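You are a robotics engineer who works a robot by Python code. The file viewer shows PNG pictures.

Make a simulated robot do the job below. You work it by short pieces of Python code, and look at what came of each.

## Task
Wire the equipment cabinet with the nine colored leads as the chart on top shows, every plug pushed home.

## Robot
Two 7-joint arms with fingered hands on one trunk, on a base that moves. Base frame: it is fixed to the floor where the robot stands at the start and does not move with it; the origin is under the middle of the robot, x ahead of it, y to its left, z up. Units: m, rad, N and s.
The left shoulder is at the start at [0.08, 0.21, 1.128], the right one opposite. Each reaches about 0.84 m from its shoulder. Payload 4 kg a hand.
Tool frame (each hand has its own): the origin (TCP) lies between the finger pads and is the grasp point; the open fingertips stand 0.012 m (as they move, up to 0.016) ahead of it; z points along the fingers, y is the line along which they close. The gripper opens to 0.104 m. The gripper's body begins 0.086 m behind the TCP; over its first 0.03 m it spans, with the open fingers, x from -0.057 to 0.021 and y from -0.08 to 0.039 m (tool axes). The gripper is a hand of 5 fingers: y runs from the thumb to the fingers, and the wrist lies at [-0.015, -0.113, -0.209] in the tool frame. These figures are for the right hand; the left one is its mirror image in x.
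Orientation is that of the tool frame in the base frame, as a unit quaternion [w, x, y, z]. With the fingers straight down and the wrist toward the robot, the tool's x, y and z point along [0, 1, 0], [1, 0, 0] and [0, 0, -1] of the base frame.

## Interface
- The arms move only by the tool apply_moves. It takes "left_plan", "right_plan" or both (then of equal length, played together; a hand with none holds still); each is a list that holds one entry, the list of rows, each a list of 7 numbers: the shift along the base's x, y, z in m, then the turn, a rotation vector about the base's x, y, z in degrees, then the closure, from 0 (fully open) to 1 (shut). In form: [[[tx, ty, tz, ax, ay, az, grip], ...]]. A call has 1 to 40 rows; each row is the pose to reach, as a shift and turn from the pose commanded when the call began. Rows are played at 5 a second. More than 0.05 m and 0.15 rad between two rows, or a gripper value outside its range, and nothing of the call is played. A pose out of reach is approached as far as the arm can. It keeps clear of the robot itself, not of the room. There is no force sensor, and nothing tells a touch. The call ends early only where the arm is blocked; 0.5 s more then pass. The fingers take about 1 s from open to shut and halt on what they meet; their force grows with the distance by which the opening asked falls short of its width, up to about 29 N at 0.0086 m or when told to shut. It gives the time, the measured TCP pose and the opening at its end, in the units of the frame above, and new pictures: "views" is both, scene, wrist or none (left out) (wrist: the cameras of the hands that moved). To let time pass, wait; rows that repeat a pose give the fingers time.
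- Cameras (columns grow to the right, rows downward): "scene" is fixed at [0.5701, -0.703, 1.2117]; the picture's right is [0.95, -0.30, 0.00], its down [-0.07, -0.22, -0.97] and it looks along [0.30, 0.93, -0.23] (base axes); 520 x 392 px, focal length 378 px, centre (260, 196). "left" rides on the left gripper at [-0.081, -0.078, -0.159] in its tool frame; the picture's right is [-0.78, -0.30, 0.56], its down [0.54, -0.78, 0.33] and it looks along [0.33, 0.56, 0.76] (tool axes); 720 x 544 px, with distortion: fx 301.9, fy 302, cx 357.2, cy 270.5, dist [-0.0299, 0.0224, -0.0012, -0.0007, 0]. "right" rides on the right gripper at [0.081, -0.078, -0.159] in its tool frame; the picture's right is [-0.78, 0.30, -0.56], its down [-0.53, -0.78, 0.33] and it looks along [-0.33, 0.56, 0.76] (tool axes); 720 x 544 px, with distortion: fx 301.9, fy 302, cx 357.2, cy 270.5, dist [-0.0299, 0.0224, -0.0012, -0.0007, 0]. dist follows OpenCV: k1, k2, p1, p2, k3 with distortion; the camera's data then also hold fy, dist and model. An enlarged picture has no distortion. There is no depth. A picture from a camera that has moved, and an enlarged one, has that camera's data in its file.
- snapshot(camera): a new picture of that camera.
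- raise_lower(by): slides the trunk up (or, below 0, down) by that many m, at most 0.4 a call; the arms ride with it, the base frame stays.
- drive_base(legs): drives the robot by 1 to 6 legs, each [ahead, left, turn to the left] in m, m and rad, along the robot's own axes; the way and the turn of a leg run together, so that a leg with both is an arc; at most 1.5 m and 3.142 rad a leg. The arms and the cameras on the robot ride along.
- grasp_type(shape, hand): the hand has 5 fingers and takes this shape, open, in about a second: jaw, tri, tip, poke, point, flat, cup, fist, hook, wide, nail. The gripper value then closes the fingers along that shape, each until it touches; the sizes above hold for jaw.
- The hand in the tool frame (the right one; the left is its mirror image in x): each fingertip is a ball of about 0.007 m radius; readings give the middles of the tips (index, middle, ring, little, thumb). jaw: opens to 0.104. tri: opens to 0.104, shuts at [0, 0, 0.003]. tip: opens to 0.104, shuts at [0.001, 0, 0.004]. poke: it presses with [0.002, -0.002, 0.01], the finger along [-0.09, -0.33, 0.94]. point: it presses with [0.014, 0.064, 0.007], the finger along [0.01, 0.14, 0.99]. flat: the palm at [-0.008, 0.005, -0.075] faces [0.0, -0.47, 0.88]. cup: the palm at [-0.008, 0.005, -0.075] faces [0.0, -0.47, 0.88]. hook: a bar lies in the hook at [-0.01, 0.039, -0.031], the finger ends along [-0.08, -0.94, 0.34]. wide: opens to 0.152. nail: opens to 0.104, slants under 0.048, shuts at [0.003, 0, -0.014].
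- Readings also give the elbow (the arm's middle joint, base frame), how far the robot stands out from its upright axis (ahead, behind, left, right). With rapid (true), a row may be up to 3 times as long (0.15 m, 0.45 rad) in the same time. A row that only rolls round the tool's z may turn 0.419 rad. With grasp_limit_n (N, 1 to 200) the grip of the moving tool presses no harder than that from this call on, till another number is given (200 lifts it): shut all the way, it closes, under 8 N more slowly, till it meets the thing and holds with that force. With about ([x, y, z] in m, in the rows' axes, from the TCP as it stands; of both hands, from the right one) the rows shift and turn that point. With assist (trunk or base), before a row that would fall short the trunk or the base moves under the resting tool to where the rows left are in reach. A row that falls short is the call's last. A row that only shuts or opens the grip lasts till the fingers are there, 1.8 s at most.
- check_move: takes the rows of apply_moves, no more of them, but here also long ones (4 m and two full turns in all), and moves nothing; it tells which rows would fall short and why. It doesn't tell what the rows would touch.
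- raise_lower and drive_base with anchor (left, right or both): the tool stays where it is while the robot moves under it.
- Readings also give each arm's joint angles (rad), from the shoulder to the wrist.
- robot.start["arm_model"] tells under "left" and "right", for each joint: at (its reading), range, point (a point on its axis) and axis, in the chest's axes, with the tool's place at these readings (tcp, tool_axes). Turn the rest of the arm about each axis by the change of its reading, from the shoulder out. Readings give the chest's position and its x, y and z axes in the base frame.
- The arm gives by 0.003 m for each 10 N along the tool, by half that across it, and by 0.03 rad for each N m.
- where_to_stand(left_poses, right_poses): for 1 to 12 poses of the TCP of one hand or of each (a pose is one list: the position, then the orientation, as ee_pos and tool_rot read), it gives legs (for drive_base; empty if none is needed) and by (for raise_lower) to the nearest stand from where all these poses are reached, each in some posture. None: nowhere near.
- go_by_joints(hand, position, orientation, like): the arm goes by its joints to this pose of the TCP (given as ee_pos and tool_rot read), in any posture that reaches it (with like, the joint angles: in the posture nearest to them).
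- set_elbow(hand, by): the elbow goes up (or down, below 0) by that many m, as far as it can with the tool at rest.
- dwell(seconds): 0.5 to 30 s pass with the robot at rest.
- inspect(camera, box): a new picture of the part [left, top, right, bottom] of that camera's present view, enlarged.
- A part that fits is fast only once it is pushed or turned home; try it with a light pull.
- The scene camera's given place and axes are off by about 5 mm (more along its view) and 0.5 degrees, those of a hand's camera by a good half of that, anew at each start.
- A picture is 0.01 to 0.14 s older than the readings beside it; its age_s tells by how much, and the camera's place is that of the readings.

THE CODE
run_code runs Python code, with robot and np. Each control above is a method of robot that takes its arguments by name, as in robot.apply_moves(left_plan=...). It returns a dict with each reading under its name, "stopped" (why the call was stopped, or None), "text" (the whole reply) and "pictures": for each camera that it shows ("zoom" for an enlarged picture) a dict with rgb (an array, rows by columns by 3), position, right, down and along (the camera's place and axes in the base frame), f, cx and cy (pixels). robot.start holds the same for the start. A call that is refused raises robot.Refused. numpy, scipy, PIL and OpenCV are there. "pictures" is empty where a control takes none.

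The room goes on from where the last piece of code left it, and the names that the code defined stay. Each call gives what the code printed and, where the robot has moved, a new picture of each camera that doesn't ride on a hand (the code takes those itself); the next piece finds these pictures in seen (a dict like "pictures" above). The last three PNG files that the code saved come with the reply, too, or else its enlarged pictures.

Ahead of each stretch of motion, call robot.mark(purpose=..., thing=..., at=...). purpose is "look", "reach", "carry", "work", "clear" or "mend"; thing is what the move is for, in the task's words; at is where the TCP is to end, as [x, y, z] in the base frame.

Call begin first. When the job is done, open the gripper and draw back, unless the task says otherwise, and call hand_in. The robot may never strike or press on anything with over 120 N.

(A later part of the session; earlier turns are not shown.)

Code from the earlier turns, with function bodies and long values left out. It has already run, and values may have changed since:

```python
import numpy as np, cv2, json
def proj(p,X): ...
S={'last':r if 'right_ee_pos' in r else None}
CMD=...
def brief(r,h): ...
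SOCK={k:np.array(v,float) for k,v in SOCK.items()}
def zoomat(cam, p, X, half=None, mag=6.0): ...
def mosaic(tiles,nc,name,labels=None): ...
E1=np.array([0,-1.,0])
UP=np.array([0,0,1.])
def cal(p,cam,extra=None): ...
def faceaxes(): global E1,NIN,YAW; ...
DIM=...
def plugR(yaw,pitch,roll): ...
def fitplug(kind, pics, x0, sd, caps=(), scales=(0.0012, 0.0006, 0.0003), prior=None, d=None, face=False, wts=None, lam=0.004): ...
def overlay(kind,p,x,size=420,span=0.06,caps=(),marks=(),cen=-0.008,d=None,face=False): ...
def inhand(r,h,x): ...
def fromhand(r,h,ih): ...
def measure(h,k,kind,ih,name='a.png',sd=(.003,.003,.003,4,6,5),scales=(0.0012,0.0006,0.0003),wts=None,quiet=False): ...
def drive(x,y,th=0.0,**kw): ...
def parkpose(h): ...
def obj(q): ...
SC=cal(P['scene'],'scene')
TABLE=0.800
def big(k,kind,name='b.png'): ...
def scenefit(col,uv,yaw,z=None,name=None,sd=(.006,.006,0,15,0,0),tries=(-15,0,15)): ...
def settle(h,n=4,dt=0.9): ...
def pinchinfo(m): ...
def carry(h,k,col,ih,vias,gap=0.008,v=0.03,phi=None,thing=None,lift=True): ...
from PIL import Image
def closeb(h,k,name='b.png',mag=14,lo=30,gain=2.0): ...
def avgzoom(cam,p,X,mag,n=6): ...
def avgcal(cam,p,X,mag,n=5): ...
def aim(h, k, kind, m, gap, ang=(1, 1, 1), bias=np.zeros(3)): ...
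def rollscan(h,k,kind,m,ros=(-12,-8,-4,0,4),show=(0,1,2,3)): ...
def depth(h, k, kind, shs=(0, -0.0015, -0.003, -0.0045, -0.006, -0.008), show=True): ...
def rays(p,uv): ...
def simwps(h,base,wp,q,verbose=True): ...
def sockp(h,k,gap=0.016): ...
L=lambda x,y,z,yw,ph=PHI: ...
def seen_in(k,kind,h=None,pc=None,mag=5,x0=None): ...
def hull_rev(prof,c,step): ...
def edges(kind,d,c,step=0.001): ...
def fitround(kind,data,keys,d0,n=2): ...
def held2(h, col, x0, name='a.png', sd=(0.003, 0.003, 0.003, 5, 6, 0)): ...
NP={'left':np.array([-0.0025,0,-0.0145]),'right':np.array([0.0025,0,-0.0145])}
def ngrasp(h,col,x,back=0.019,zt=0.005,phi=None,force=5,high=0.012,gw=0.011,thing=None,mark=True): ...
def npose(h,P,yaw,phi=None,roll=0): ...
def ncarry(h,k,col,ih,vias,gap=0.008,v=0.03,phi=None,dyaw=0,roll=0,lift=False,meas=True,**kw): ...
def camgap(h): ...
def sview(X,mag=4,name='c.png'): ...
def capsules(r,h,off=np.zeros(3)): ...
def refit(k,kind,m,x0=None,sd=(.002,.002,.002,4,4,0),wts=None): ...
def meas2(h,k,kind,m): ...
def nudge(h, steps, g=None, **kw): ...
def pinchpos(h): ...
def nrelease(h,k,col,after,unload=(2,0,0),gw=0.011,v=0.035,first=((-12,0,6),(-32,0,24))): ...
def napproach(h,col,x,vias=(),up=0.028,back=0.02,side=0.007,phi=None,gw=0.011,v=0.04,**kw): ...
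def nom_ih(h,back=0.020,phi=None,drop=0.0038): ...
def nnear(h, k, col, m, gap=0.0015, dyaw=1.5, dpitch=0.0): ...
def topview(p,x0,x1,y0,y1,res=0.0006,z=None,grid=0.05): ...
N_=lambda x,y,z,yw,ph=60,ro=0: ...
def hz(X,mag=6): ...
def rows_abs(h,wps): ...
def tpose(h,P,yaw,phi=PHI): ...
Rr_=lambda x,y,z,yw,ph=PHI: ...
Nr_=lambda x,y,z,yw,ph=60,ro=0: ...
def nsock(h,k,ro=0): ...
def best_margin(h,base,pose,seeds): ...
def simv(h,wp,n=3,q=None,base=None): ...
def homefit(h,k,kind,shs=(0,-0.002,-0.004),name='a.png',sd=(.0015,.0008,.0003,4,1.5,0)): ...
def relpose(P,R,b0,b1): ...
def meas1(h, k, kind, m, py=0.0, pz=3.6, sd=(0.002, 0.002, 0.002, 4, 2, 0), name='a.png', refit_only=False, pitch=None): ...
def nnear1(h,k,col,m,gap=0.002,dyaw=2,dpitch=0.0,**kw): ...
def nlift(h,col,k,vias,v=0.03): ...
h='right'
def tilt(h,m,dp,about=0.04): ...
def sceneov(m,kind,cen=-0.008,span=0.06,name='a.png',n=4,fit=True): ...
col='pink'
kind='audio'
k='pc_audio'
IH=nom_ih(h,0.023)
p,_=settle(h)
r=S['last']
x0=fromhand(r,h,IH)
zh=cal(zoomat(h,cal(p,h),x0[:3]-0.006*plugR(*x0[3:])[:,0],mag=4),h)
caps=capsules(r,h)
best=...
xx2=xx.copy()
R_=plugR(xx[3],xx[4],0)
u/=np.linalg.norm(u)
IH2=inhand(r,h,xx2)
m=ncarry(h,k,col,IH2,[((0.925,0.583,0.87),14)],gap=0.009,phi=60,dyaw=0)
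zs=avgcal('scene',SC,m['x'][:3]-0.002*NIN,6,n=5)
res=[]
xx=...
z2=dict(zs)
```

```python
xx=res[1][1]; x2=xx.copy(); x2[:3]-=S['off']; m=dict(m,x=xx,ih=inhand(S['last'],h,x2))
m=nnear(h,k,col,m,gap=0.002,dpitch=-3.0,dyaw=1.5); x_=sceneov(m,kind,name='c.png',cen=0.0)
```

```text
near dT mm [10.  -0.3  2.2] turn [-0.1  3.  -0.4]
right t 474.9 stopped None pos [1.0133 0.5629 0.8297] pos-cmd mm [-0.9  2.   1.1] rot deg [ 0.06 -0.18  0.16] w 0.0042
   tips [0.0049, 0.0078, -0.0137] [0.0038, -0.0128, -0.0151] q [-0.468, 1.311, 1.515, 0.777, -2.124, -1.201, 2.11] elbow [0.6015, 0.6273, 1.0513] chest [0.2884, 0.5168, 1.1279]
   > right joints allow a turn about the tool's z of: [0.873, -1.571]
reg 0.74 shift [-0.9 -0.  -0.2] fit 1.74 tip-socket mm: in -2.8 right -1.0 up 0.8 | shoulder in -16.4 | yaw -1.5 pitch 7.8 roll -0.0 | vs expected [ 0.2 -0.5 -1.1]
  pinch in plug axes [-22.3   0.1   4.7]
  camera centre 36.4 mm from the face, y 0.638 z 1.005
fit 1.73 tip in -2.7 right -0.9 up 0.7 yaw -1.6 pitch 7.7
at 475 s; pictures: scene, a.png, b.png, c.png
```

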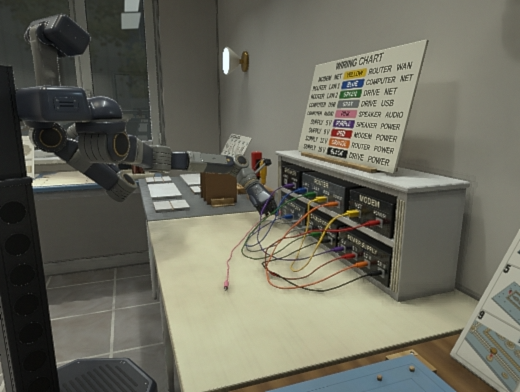

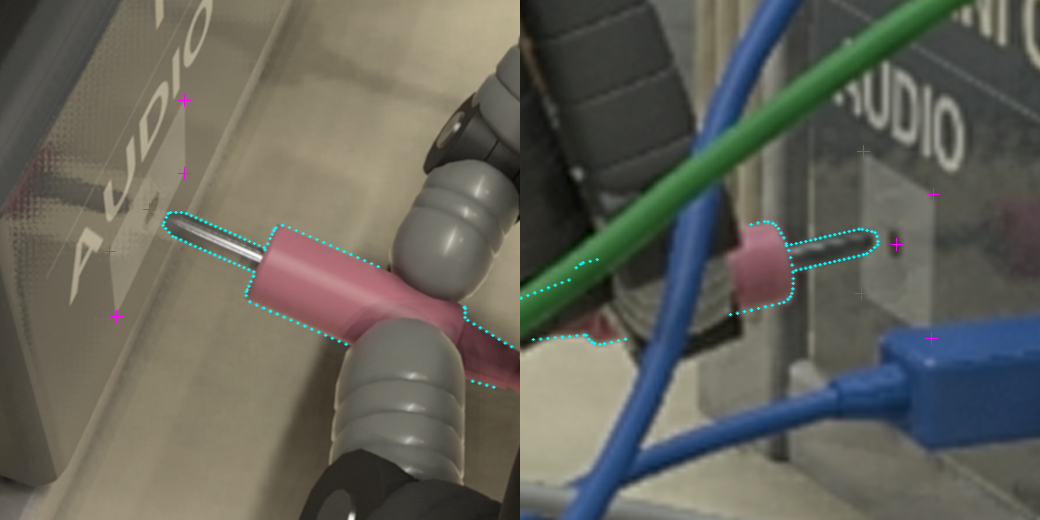

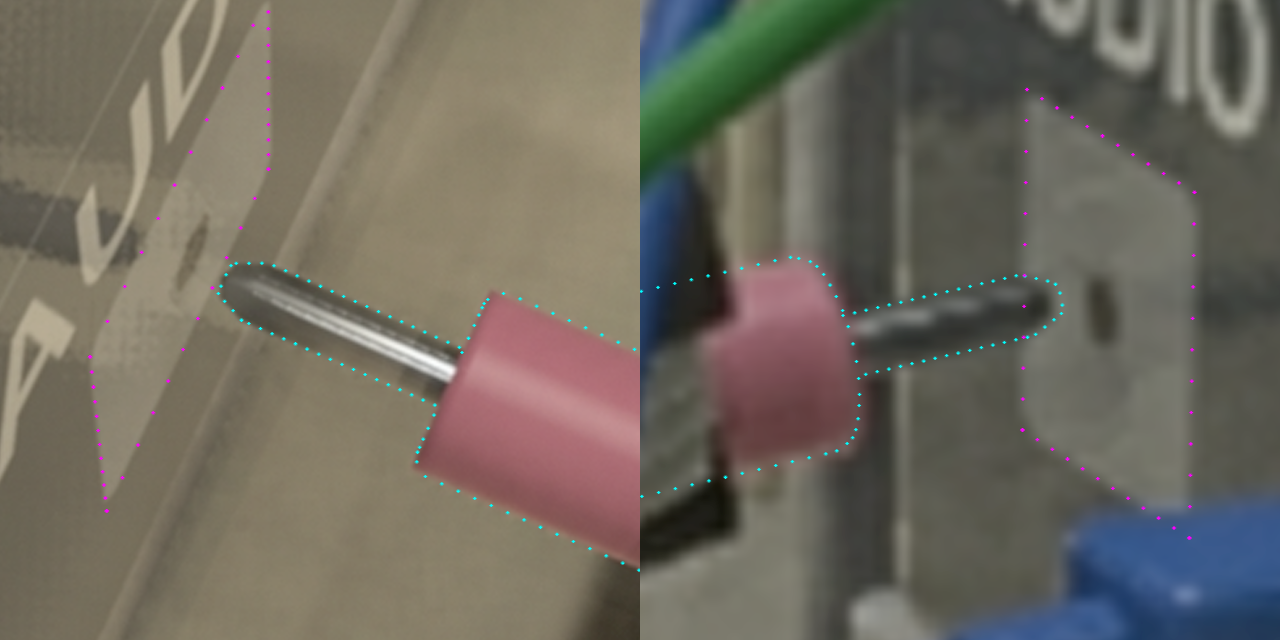

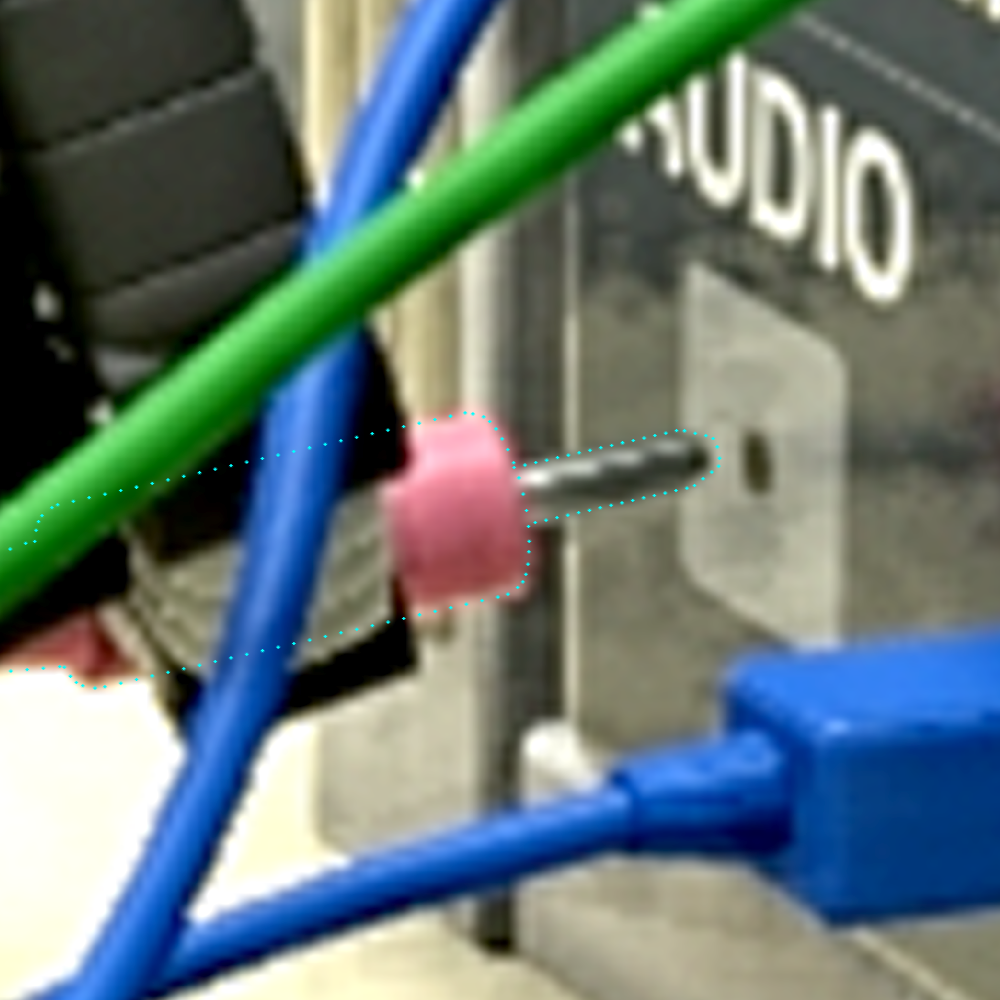

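```python
r=nudge(h,[(0.8,0.9,-0.8),(2.2,1.0,-0.8),(3.8,1.0,-0.7),(5.4,0.8,-0.3),(7,0.5,0.3)])
m=measure(h,k,kind,m['ih'],sd=(.003,.003,.003,4,4,0),scales=(0.0016,0.001,0.0006,0.0003)); pinchinfo(m); camgap(h); big(k,kind)
```

```text
right t 476.4 stopped None pos [1.0202 0.5614 0.8282] pos-cmd mm [-1.   0.7 -0.7] rot deg [ 0.06 -0.18  0.16] w 0.0042
   tips [0.0049, 0.0078, -0.0137] [0.0024, -0.0118, -0.0148] q [-0.438, 1.311, 1.504, 0.735, -2.124, -1.208, 2.121] elbow [0.6116, 0.6195, 1.0496] chest [0.2889, 0.5162, 1.1272]
   > right joints allow a turn about the tool's z of: [0.873, -1.571]
reg 0.65 shift [-0.9 -1.3  0.4] fit 1.60 tip-socket mm: in 3.1 right -0.7 up 0.1 | shoulder in -10.6 | yaw 0.8 pitch 7.7 roll -0.0 | vs expected [-0.9  1.   0.4]
  pinch in plug axes [-22.1  -0.5   3.8]
  camera centre 29.5 mm from the face, y 0.637 z 1.004
at 476 s; pictures: scene, a.png, b.png
```

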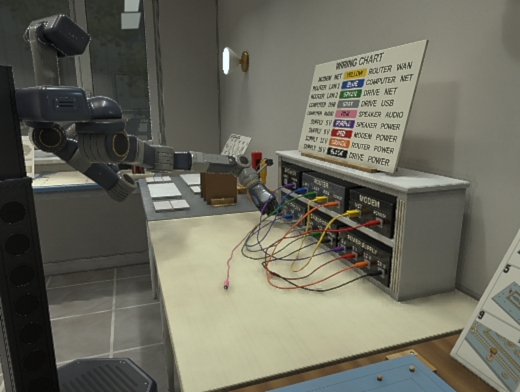

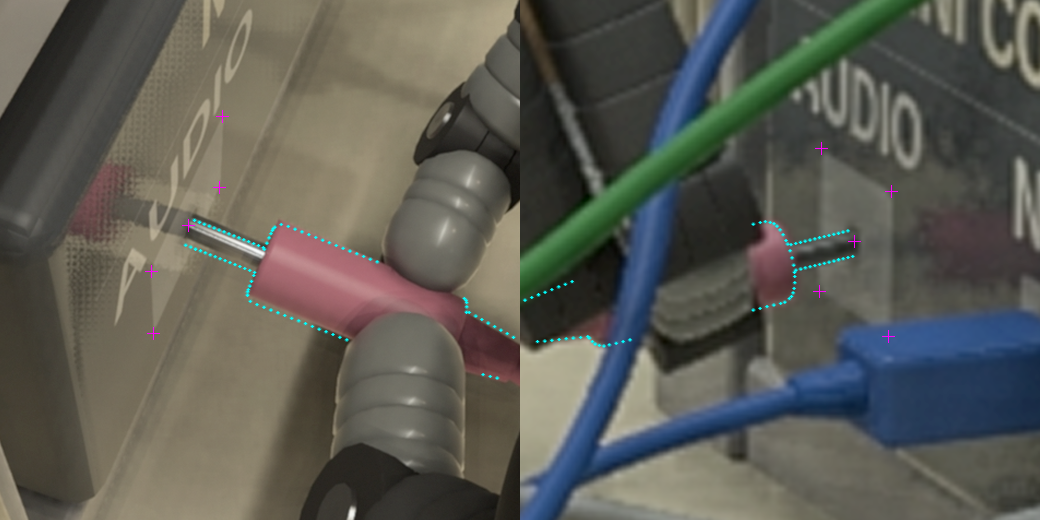

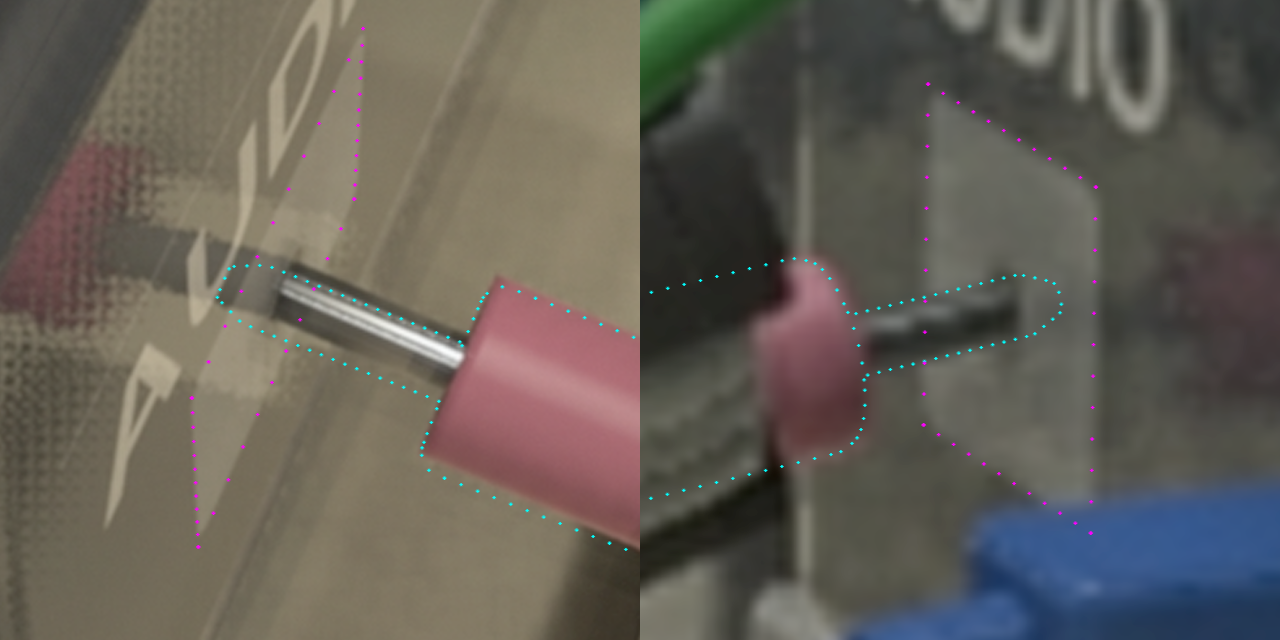

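```python
r=nudge(h,[(0.6,-0.2,2.0,0.4),(1.8,-0.5,3.8,1.0),(4,-1.0,4.7,1.8),(6.5,-1.5,5.0,2.6),(9,-2.0,5.1,3.3),(11.5,-2.4,5.2,3.9),(14,-2.8,5.2,4.3),(16.5,-3.1,5.2,4.5)],grasp_limit_n=24)
closeb(h,k,mag=8,lo=20,gain=1.6); sview(SOCK[k]-NIN*0.02,mag=6)
```

```text
right t 478.3 stopped None pos [1.034  0.5625 0.8359] pos-cmd mm [-4.6 -2.1  1.4] rot deg [-0.12  0.5  -0.09] w 0.0036
   tips [0.0049, 0.0078, -0.0137] [0.0013, -0.0106, -0.0159] q [-0.415, 1.297, 1.463, 0.693, -2.124, -1.189, 2.187] elbow [0.618, 0.6175, 1.0431] chest [0.2879, 0.5163, 1.1274]
   > right joints allow a turn about the tool's z of: [0.698, -1.745]
at 478 s; pictures: scene, b.png, c.png
```

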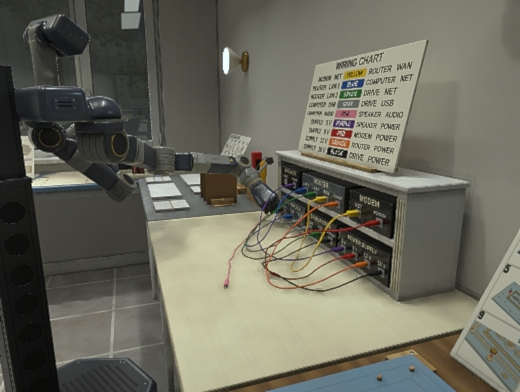

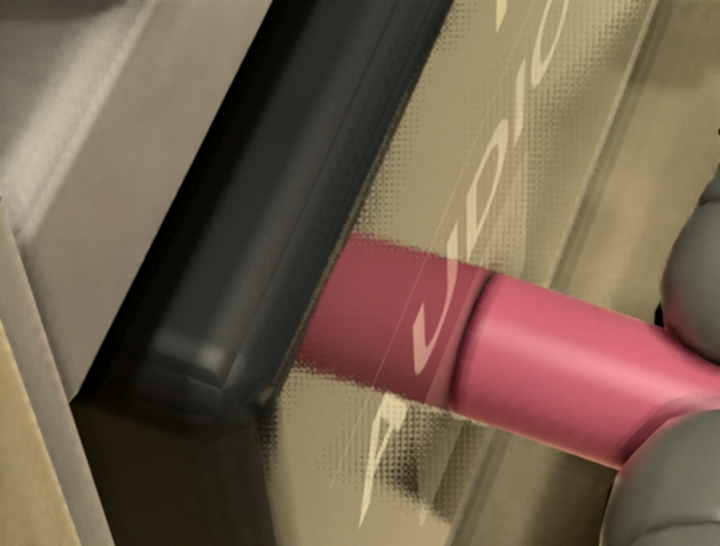

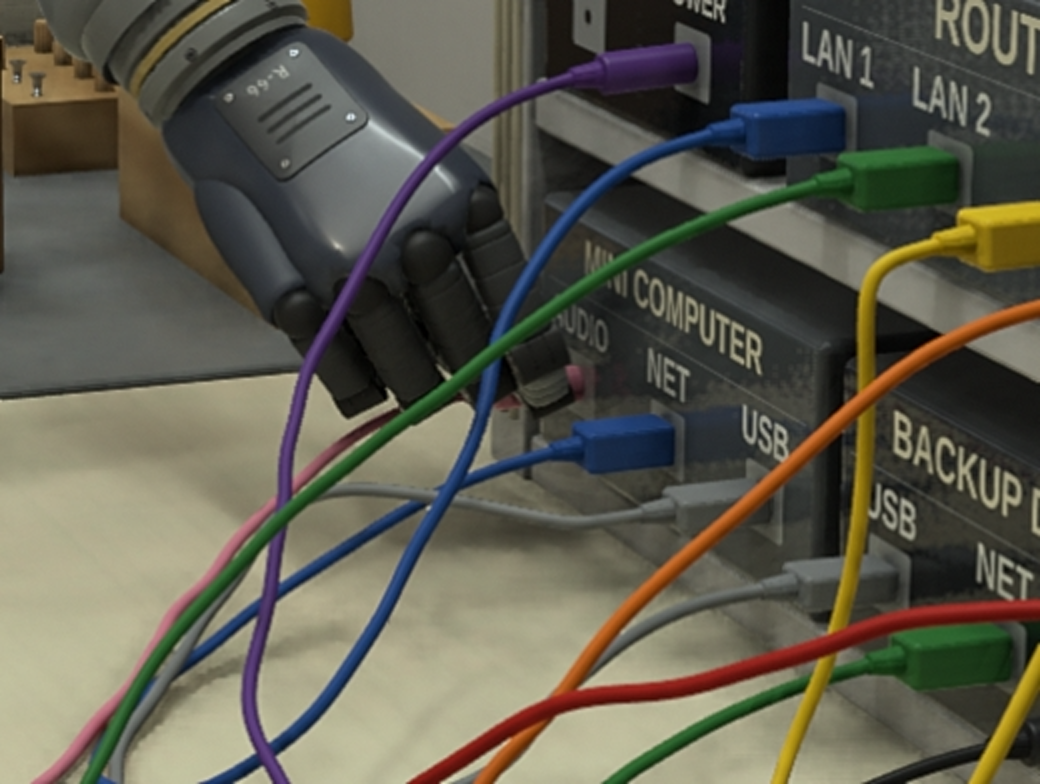

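```python
r=nudge(h,[(-3,1.4,-0.4),(-6,2.8,-0.8),(-8.8,4.0,-1.2)],grasp_limit_n=20)
closeb(h,k,mag=8,lo=20,gain=1.6)
xq=scenefit('pink',(226,284),-112,tries=(-12,0,12)); mosaic([S['ov']],1,'a.png')
z=cal(zoomat('scene',SC,np.array([0.80,0.28,0.8]),mag=2.6),'scene')
Image.fromarray(topview(z,0.60,1.05,-0.02,0.62,res=0.0007)).save('c.png')
```

```text
right t 479.4 stopped None pos [1.0311 0.5604 0.8333] pos-cmd mm [1.1 0.2 0. ] rot deg [0.01 0.29 0.31] w 0.0027
   tips [0.0056, 0.0069, -0.0128] [0.0043, -0.0122, -0.0144] q [-0.443, 1.29, 1.466, 0.749, -2.108, -1.164, 2.161] elbow [0.61, 0.6217, 1.0416] chest [0.2898, 0.5174, 1.1273]
   > right joints allow a turn about the tool's z of: [0.873, -1.745]
pink [   0.7267    0.1057    0.8051 -107.2552    0.        0.    ] 0.89
at 479 s; pictures: scene, b.png, a.png, c.png
```

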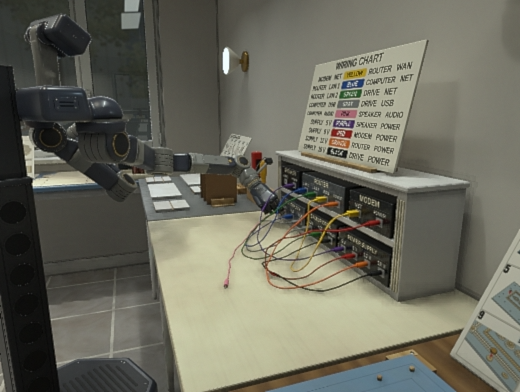

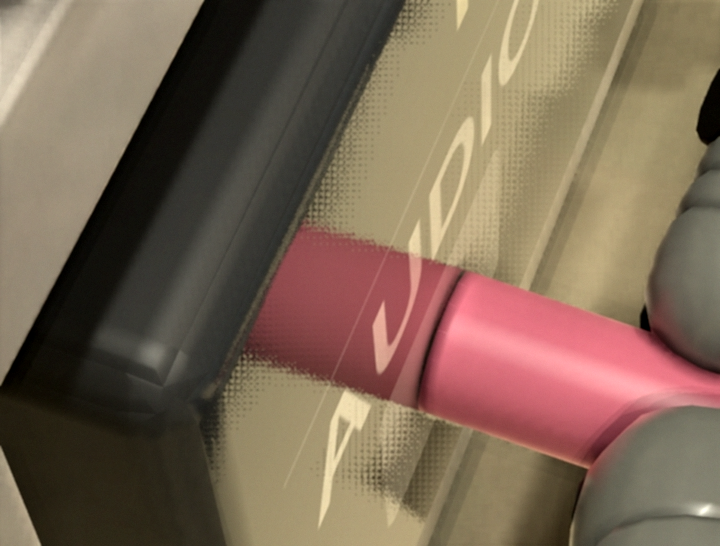

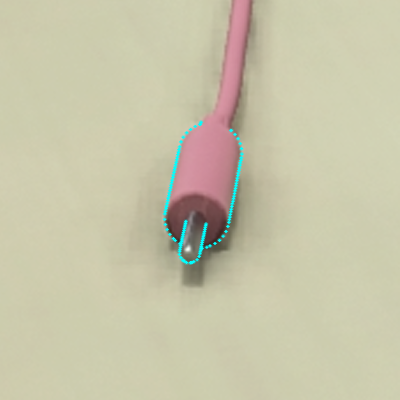

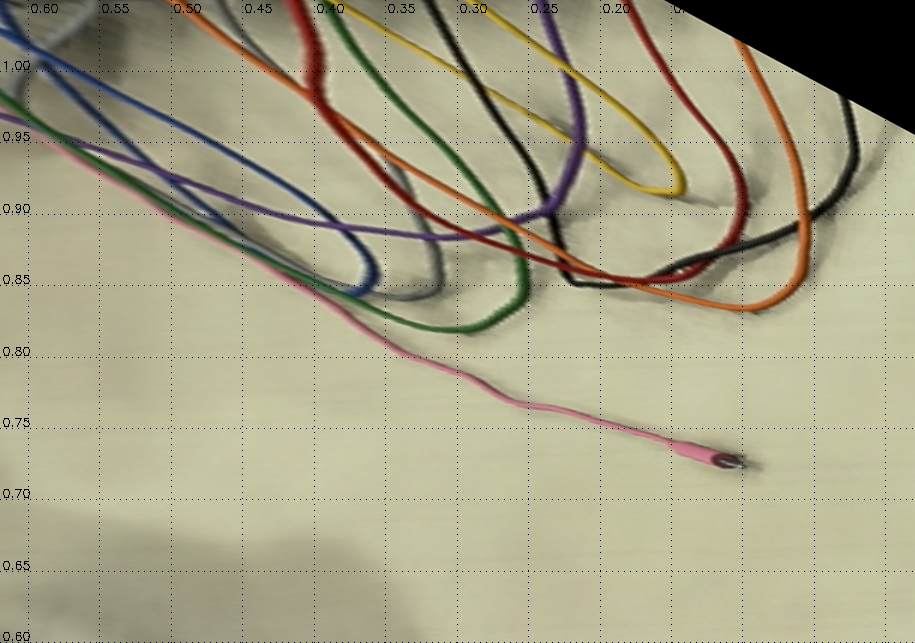

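```python
c=CMD[h]; pk=parkpose(h); Ppk=pk[0]+pk[1]@NP[h]; hd=np.degrees(S['last']['robot x, y, heading'][2])
vias=[((0.93,0.58,0.925),14,57),((0.875,0.50,1.0),34,47),(tuple(Ppk),hd+20,40)]
simv(h,[(c['p'],c['R']),(c['p']-NIN*0.032+UP*0.024,c['R'])]+[npose(h,*v) for v in vias],n=1)
Gq=xq[:3]-0.02*plugR(xq[3],0,0)[:,0]
b0=S['last']['robot x, y, heading']; b0=(b0[0],b0[1],np.degrees(b0[2]))
for b1 in((0.28,0.29,-15),(0.27,0.33,-18),(0.29,0.33,-12)):
    pl=relpose(CMD['left']['p'],CMD['left']['R'],b0,b1); print('--',b1)
    wp=[pl,npose('left',(0.765,0.30,0.96),-72,53),npose('left',Gq+[0,0.01,0.07],-102),npose('left',Gq,xq[3]),npose('left',(0.74,0.15,0.86),-92),npose('left',(0.75,0.36,0.92),-42),npose('left',(0.88,0.57,0.965),-8),npose('left',SOCK['sp_audio']-NIN*0.045,YAW,62),npose('left',SOCK['sp_audio']-NIN*0.012,YAW,62)]
    q,W,E=simwps('left',b1,wp,np.array(S['last']['left_joint angles'])); print(W,E)
r=nrelease(h,k,col,vias,unload=(2.0,0,0),v=0.04,gw=0.010)
x_,ov=seen_in('pc_audio','audio'); mosaic(ov,1,'a.png')
```

```text
[0.998 0.559 0.857] err 0.0000 margin 0.68 [-0.54  1.13  1.12  0.96 -1.72 -1.33  2.02] elbow [0.575 0.615 0.992] rel [ 0.3  -0.06]
[0.936 0.581 0.911] err 0.0000 margin 0.72 [-0.83  1.09  1.14  1.39 -1.62 -1.29  1.67] elbow [0.499 0.633 0.983] rel [ 0.24 -0.01]
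[0.882 0.505 0.988] err 0.0000 margin 0.48 [-0.99  1.09  1.26  2.09 -1.11 -1.12  0.82] elbow [0.457 0.637 0.985] rel [0.21 0.02]
[0.887 0.378 1.01 ] err 0.0000 margin 0.36 [-0.34  1.39  1.45  2.21 -0.48 -1.55 -0.22] elbow [0.637 0.609 1.072] rel [ 0.35 -0.09]
-- (0.28, 0.29, -15)
[0.767 0.294 0.947] err 0.0000 margin 0.31 [-1.25  1.26  1.54  2.25 -0.58 -1.35 -0.18] elbow [0.405 0.185 1.036] rel [ 0.15 -0.07]
[0.732 0.13  0.861] err 0.0000 margin 0.42 [-1.45  0.97  1.51  1.88 -0.39 -1.27 -0.14] elbow [0.354 0.229 0.958] rel [ 0.09 -0.04]
[0.731 0.12  0.791] err 0.0000 margin 0.82 [-0.97  0.28  0.65  1.73  0.09 -1.19  0.42] elbow [0.42  0.404 0.836] rel [0.11 0.15]
[0.74  0.145 0.846] err 0.0000 margin 0.65 [-0.8   0.29  0.36  1.89 -0.14 -1.36  0.79] elbow [0.437 0.409 0.836] rel [0.12 0.16]
[0.754 0.357 0.906] err 0.0000 margin 0.31 [-1.07  0.3   0.81  2.26 -0.72 -1.7   1.1 ] elbow [0.414 0.394 0.838] rel [0.1  0.13]
[0.885 0.569 0.951] err 0.0000 margin 0.76 [-0.58  1.19  1.27  1.8  -1.25 -1.13  0.76] elbow [0.58  0.253 1.012] rel [0.3  0.04]
[1.008 0.558 0.946] err 0.0000 margin 0.78 [-0.27  1.26  1.04  1.1  -1.51 -1.23  1.39] elbow [0.644 0.313 1.026] rel [0.35 0.12]
[1.041 0.559 0.946] err 0.0000 margin 0.75 [-0.15  1.28  0.94  0.9  -1.47 -1.26  1.49] elbow [0.663 0.342 1.032] rel [0.36 0.15]
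0.23072649560754854 1.1594247171750735e-15
-- (0.27, 0.33, -18)
[0.767 0.294 0.947] err 0.0000 margin 0.36 [-1.29  1.17  1.48  2.2  -0.62 -1.3   0.01] elbow [0.378 0.229 1.01 ] rel [ 0.13 -0.06]
[0.732 0.13  0.861] err 0.0000 margin 0.57 [-1.3   0.69  1.14  1.79 -0.29 -1.31  0.25] elbow [0.382 0.32  0.892] rel [0.11 0.02]
[0.731 0.12  0.791] err 0.0000 margin 0.85 [-0.87  0.34  0.52  1.64  0.03 -1.15  0.5 ] elbow [0.431 0.424 0.84 ] rel [0.12 0.14]
[0.74  0.145 0.846] err 0.0000 margin 0.67 [-0.8   0.36  0.35  1.8  -0.21 -1.34  0.84] elbow [0.442 0.422 0.841] rel [0.13 0.14]
[0.754 0.357 0.906] err 0.0000 margin 0.36 [-1.2   0.42  0.92  2.19 -0.85 -1.64  1.11] elbow [0.399 0.393 0.849] rel [0.1 0.1]
[0.885 0.569 0.951] err 0.0000 margin 0.77 [-0.61  1.19  1.26  1.79 -1.32 -1.13  0.87] elbow [0.559 0.272 1.011] rel [0.29 0.03]
[1.008 0.558 0.946] err 0.0000 margin 0.74 [-0.27  1.26  1.04  1.08 -1.54 -1.26  1.46] elbow [0.634 0.333 1.027] rel [0.35 0.12]
[1.041 0.559 0.946] err 0.0000 margin 0.72 [-0.15  1.29  0.94  0.87 -1.5  -1.29  1.56] elbow [0.656 0.362 1.034] rel [0.36 0.15]
0.24315716929876485 8.933143561487212e-16
-- (0.29, 0.33, -12)
[0.767 0.294 0.947] err 0.0000 margin 0.38 [-1.42  1.08  1.42  2.18 -0.62 -1.32  0.14] elbow [0.373 0.256 0.984] rel [ 0.1  -0.05]
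[0.732 0.13  0.861] err 0.0000 margin 0.65 [-1.08  0.49  0.61  1.75 -0.15 -1.35  0.56] elbow [0.434 0.393 0.856] rel [0.13 0.09]
[0.731 0.12  0.791] err 0.0000 margin 0.87 [-0.79  0.34  0.26  1.61  0.04 -1.14  0.6 ] elbow [0.45  0.447 0.839] rel [0.13 0.15]
[0.74  0.145 0.846] err 0.0000 margin 0.67 [-0.77  0.37  0.15  1.77 -0.2  -1.34  0.92] elbow [0.458 0.44  0.842] rel [0.14 0.14]
[0.754 0.357 0.906] err 0.0000 margin 0.31 [-1.21  0.39  0.76  2.16 -0.85 -1.7   1.19] elbow [0.412 0.418 0.845] rel [0.1  0.11]
[0.885 0.569 0.951] err 0.0000 margin 0.77 [-0.75  1.17  1.25  1.79 -1.34 -1.15  0.91] elbow [0.551 0.282 1.007] rel [0.27 0.01]
[1.008 0.558 0.946] err 0.0000 margin 0.73 [-0.4   1.26  1.03  1.08 -1.56 -1.28  1.49] elbow [0.631 0.341 1.028] rel [0.33 0.08]
[1.041 0.559 0.946] err 0.0000 margin 0.71 [-0.28  1.29  0.94  0.87 -1.52 -1.3   1.58] elbow [0.653 0.369 1.034] rel [0.35 0.11]
0.21033007228505918 1.1092693285795342e-15
right t 482.9 stopped None pos [0.8863 0.3771 1.0098] pos-cmd mm [-0.5 -0.9 -0.2] rot deg [-0.02  0.14  0.04] w 0.0212
   tips [0.0017, 0.0184, -0.0139] [0.0028, -0.018, -0.0152] q [-0.318, 1.349, 1.415, 2.21, -0.464, -1.587, -0.18] elbow [0.64, 0.6047, 1.0592] chest [0.29, 0.5169, 1.1261]
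   > right joints allow a turn about the tool's z of: [2.269, -4.189]
pc_audio fit 0.87 in -0.1 right 0.2 up 0.2 yaw 0.4 pitch 1.8 roll 0.0
at 483 s; pictures: scene, a.png
```

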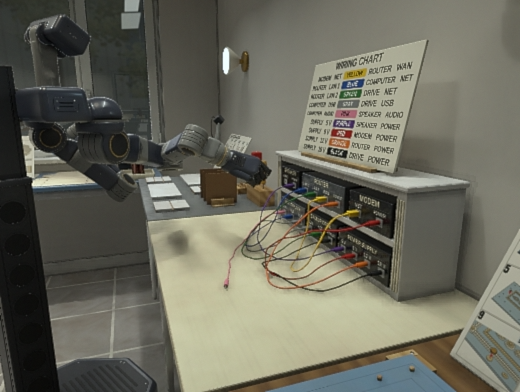

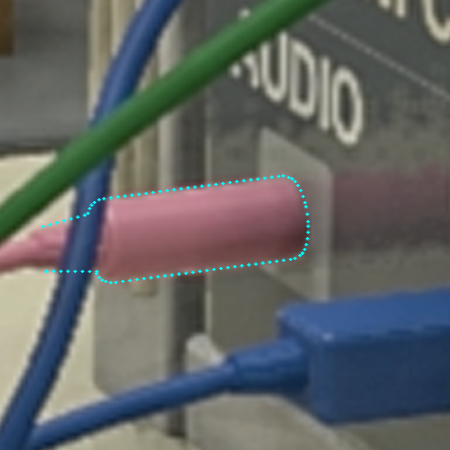

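```python
h='left'; k='sp_audio'
robot.mark(purpose='reach',thing='pink lead plug',at=[float(v) for v in npose(h,[Gq[0],Gq[1],TABLE+0.005],xq[3])[0]])
r=drive(0.265,0.32,np.radians(-17)); brief(r,h)
uv=proj(SC,(xq[:3]-0.012*plugR(*xq[3:])[:,0])[None])[0]; xq2=scenefit('pink',uv,xq[3],tries=(-8,0,8)); print(xq2-xq)
xuse=xq2 if np.abs(xq2-xq)[:3].max()<0.003 else xq
x=napproach(h,col,xuse,vias=[((0.765,0.30,0.96),-72,53),(tuple(Gq+[0,0.012,0.07]),-102)]); print(x-xuse)
```

```text
base [0.2656, 0.3204, -0.283] None
left t 485.6 stopped None pos [0.8156 0.5966 1.0079] pos-cmd mm [0. 0. 0.] rot deg [0. 0. 0.] w 0.0216
   tips [-0.003, 0.0183, -0.0148] [-0.0023, -0.0183, -0.0154] q [-0.164, 0.878, 1.098, 2.215, -0.168, -1.733, 0.288] elbow [0.5949, 0.3868, 0.9273] chest [0.268, 0.3196, 1.126]
pink [   0.7268    0.106     0.8051 -107.3557    0.        0.    ] 0.87
[ 0.      0.0003  0.     -0.1004  0.      0.    ]
left t 489.2 stopped None pos [0.7239 0.119  0.8166] pos-cmd mm [-0.6 -3.3  3. ] rot deg [-0.13 -0.06 -0.23] w 0.0216
   tips [-0.003, 0.0183, -0.0148] [-0.0023, -0.0183, -0.0154] q [-1.052, 0.429, 0.75, 1.698, -0.019, -1.244, 0.387] elbow [0.4147, 0.3866, 0.8494] chest [0.2671, 0.318, 1.126]
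   > left joints allow a turn about the tool's z of: [3.491, -1.047]
pink lying [   0.7281    0.1079    0.8051 -107.5254    0.1082    0.    ] fit 1.09 moved [1.3 1.9 0. ]
[ 0.0013  0.0019  0.     -0.1697  0.1082  0.    ]
at 489 s; pictures: scene, a.png
```

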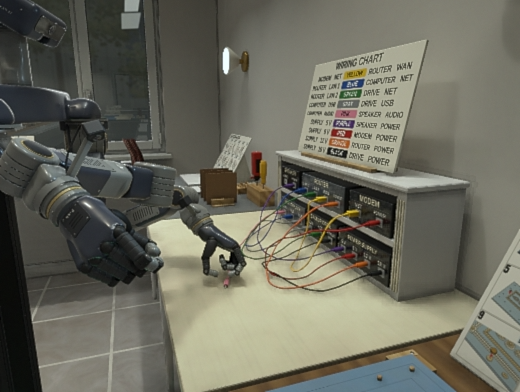

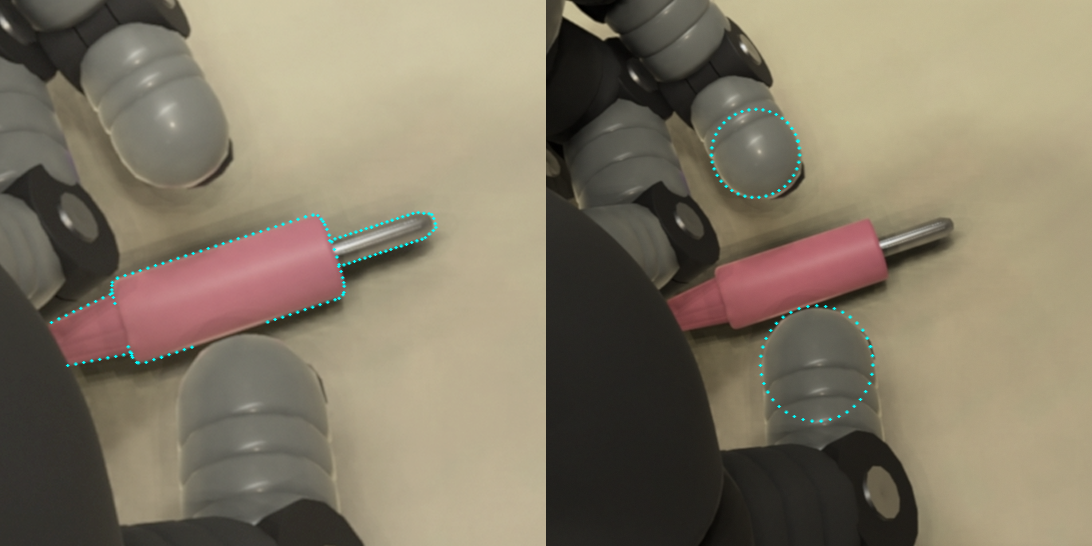

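```python
r=ngrasp(h,col,x,back=0.020,high=0.011)
p,_=settle(h); z=zoomat(h,cal(p,h),np.array(S['last'][h+'_ee_pos'])+CMD[h]['R']@NP[h],mag=4); Image.fromarray(z['rgb']).save('a.png'); sview([0.735,0.125,0.82],mag=6)
```

```text
left t 491.3 stopped None pos [0.7323 0.1213 0.7942] pos-cmd mm [-0.3 -0.8  3.6] rot deg [-0.22 -0.12 -0.04] w 0.0117
   tips [-0.0041, 0.0109, -0.0136] [-0.0023, -0.0143, -0.0153] q [-1.033, 0.4, 0.757, 1.646, 0.017, -1.173, 0.365] elbow [0.4136, 0.395, 0.8461] chest [0.2659, 0.3195, 1.127]
   > left joints allow a turn about the tool's z of: [3.316, -2.967]
at 491 s; pictures: scene, a.png, c.png
```

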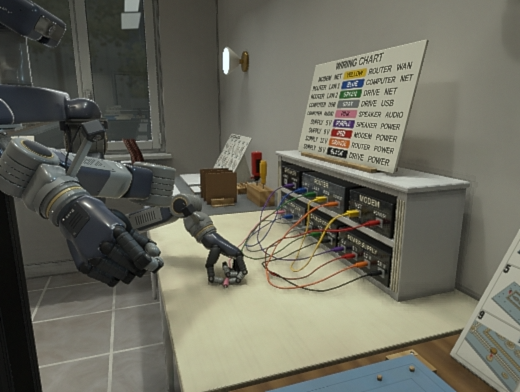

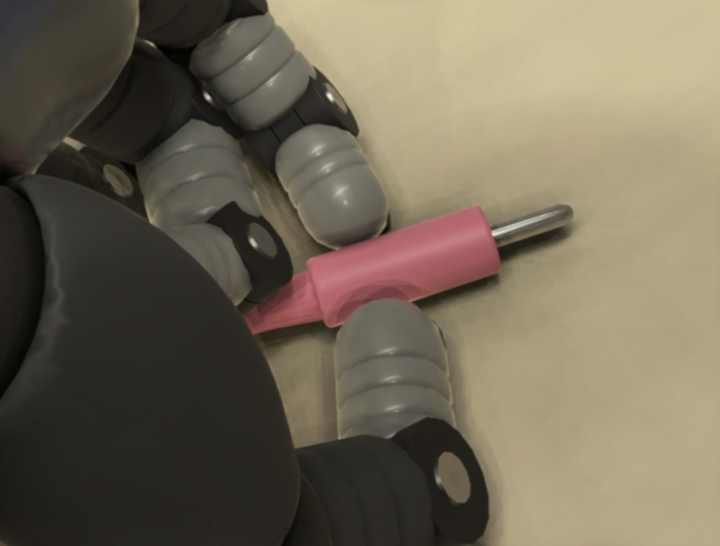

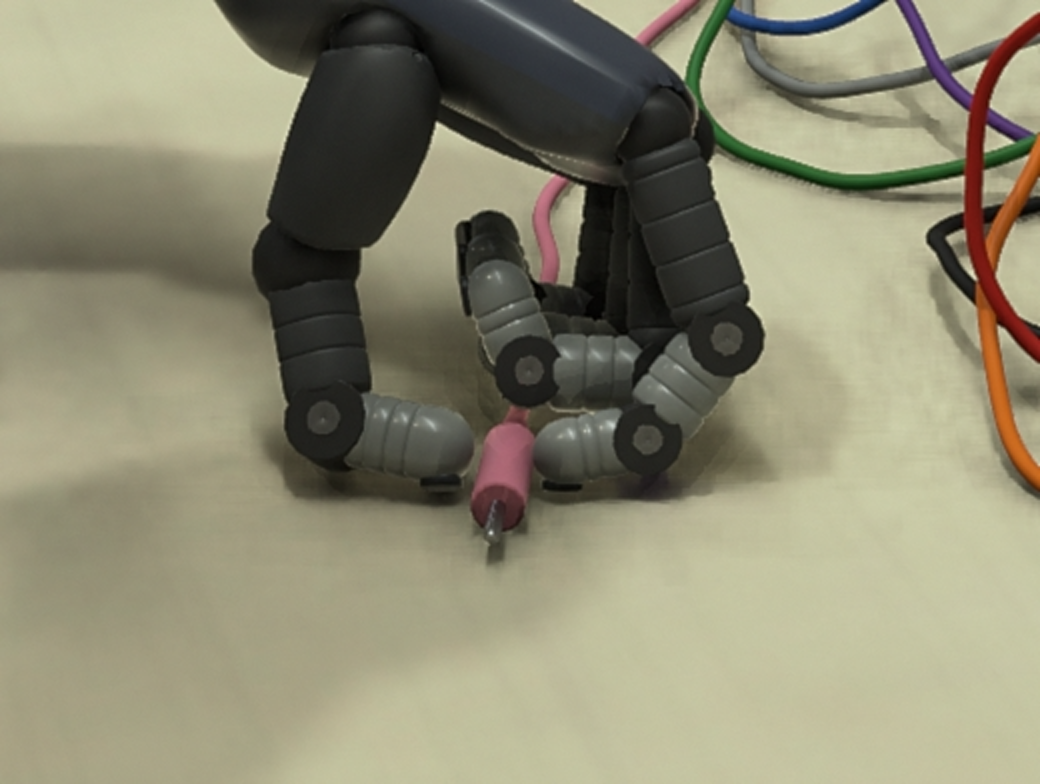

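```python
IH=nom_ih(h,0.0195)
m=ncarry(h,k,col,IH,[((0.738,0.15,0.86),-92),((0.755,0.36,0.925),-44),((0.885,0.565,0.968),-7)],gap=0.010,lift=True,grasp_limit_n=20,v=0.035)
```

```text
left t 496.7 stopped None pos [1.0085 0.5572 0.9487] pos-cmd mm [-1.3 -0.6 -0.9] rot deg [0.15 0.1  0.06] w 0.0024
   tips [-0.0049, 0.0068, -0.0131] [-0.0037, -0.0119, -0.0156] q [-0.192, 1.159, 0.756, 1.072, -1.304, -1.372, 1.494] elbow [0.635, 0.362, 0.9939] chest [0.2696, 0.3188, 1.1274]
   > left joints allow a turn about the tool's z of: [4.014, -1.222]
reg 0.72 shift [-0.8  0.5  0. ] fit 1.27 tip-socket mm: in -22.4 right -4.8 up -1.5 | shoulder in -35.9 | yaw 5.9 pitch 9.9 roll 0.1 | vs expected [-9.8  3.5 -3.3]
  pinch in plug axes [-7.3 -5.6  9.3]
  camera centre 47.9 mm from the face, y 0.474 z 1.126
at 497 s; pictures: scene, a.png
```

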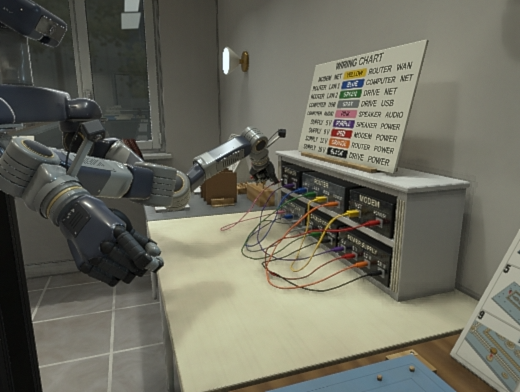

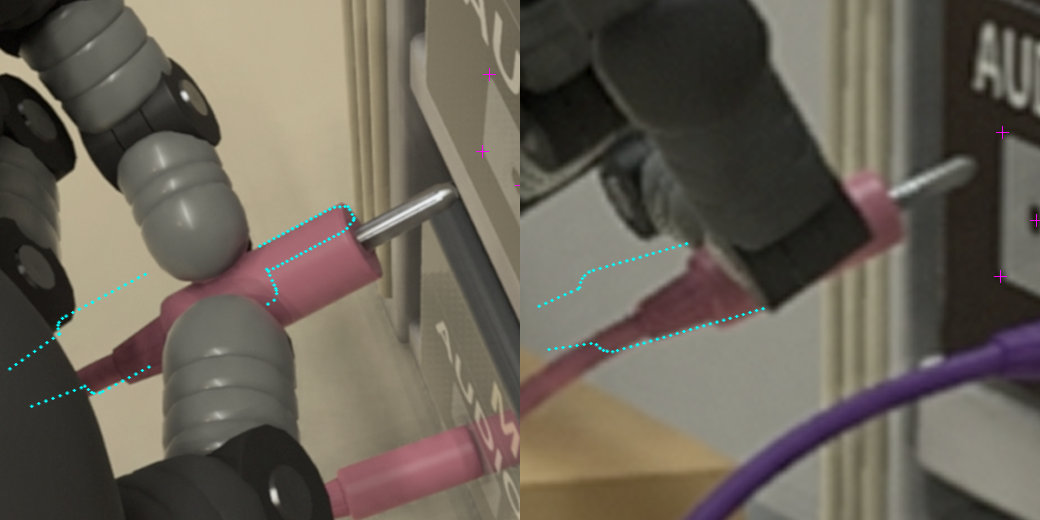

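```python
r=S['last']; x0=fromhand(r,h,IH); x0[:3]+=S['off']; caps=m['caps']; mid=(caps[0][0]+caps[1][0])/2; res=[]
zh=cal(zoomat(h,cal(m['p'],h),mid+NIN*0.012,mag=4),h); zh['position']=zh['position']+S['off']; zs=avgcal('scene',SC,mid+NIN*0.012,6,n=3)
for pit in(16,22,28):
    R_=plugR(YAW,pit,0); xx=np.r_[mid+R_@np.array([0.020,0,-0.003]),YAW,pit,0]
    o=fitplug(kind,[zh,zs],xx,(.002,.002,.002,5,5,0),caps,scales=(0.0016,0.001,0.0006,0.0003)); xx=o[0]; d=xx[:3]+plugR(*xx[3:])[:,0]*DIM[kind]['l']-SOCK[k]
    print('fit %.2f tip in %.1f right %.1f up %.1f yaw %.1f pitch %.1f'%(o[1],d@NIN*1e3,d@E1*1e3,d[2]*1e3,xx[3]-YAW,xx[4])); res.append((o[1],xx))
xx=max(res,key=lambda a:a[0])[1]; x2=xx.copy(); x2[:3]-=S['off']; m=dict(m,x=xx,ih=inhand(r,h,x2),zh=zh,zs=zs); S['m']=m; pinchinfo(m)
mosaic([overlay(kind,z_,xx,size=600,span=0.07,caps=caps,cen=-0.007) for z_ in(zh,zs)],2,'a.png'); sview([0.92,0.52,0.9],mag=4)
```

```text
fit 1.91 tip in -10.2 right 2.1 up 8.9 yaw 0.3 pitch 21.4
fit 1.90 tip in -10.3 right 2.2 up 8.9 yaw 0.2 pitch 21.4
fit 1.70 tip in -12.3 right 4.8 up 13.9 yaw -4.1 pitch 28.7
  pinch in plug axes [-19.5  -0.7   7.8]
at 497 s; pictures: a.png, c.png
```

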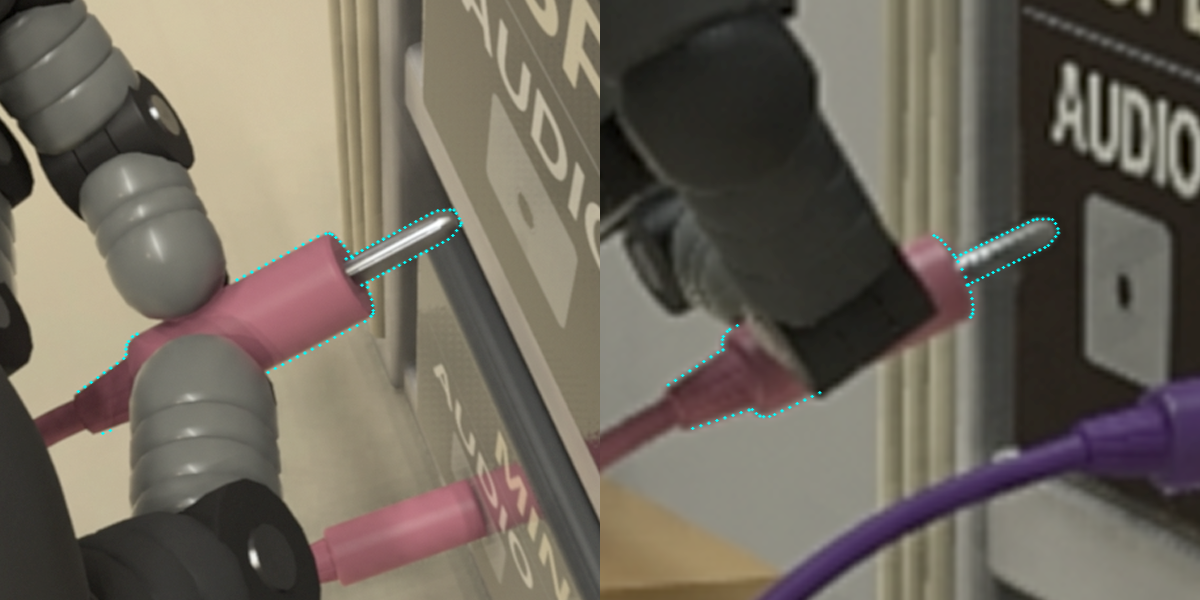

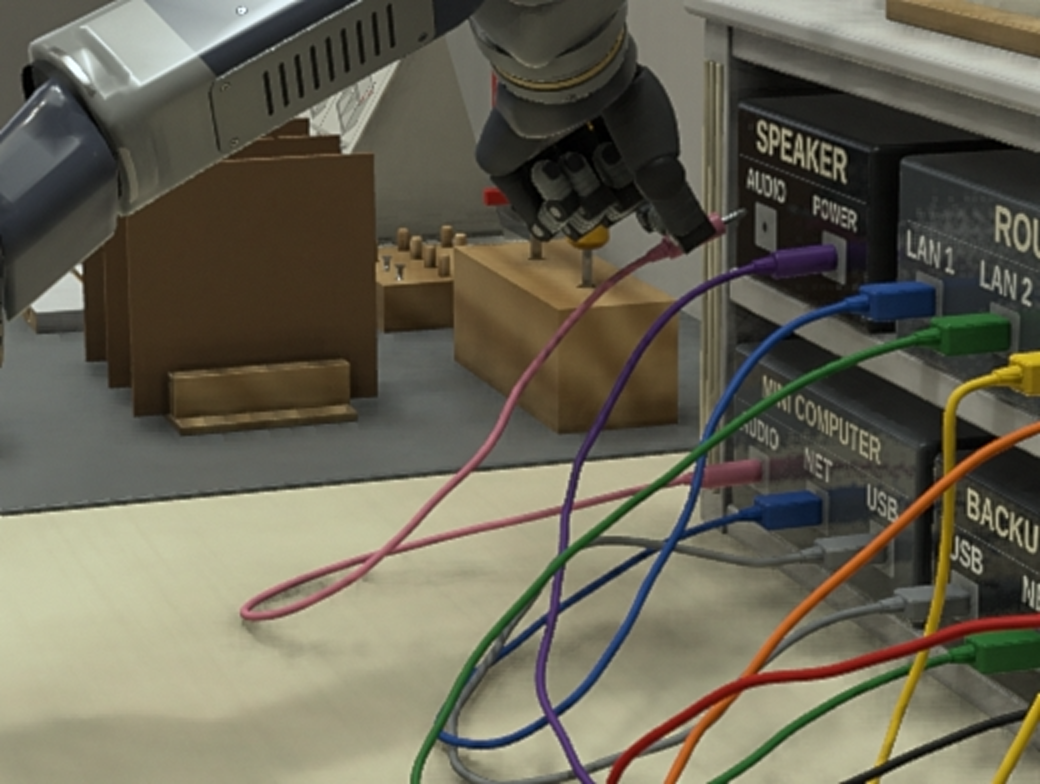

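```python
m=nnear(h,k,col,m,gap=0.0022,dpitch=-8.0,dyaw=1.5); x_=sceneov(m,kind,name='c.png',cen=0.0)
```

```text
near dT mm [ 5.5  1.8 -4.5] turn [-0.3  8.   1. ]
left t 498.9 stopped None pos [1.0137 0.5596 0.9459] pos-cmd mm [-1.2  0.2  1.1] rot deg [0.17 0.08 0.09] w 0.0024
   tips [-0.0049, 0.0068, -0.0131] [-0.0037, -0.0119, -0.0156] q [-0.115, 1.26, 0.744, 0.867, -1.356, -1.471, 1.504] elbow [0.6549, 0.3754, 1.0207] chest [0.2697, 0.3188, 1.1274]
   > left joints allow a turn about the tool's z of: [3.491, -0.698]
reg 0.67 shift [-0.  -0.5 -0.2] fit 2.00 tip-socket mm: in -2.8 right -0.5 up 0.8 | shoulder in -16.2 | yaw 1.7 pitch 13.4 roll 0.1 | vs expected [ 0.1  0.4 -0.6]
  pinch in plug axes [-19.5  -1.    8.5]
  camera centre 16.5 mm from the face, y 0.477 z 1.123
fit 2.01 tip in -2.7 right -0.5 up 0.7 yaw 1.9 pitch 13.0
at 499 s; pictures: scene, a.png, b.png, c.png
```

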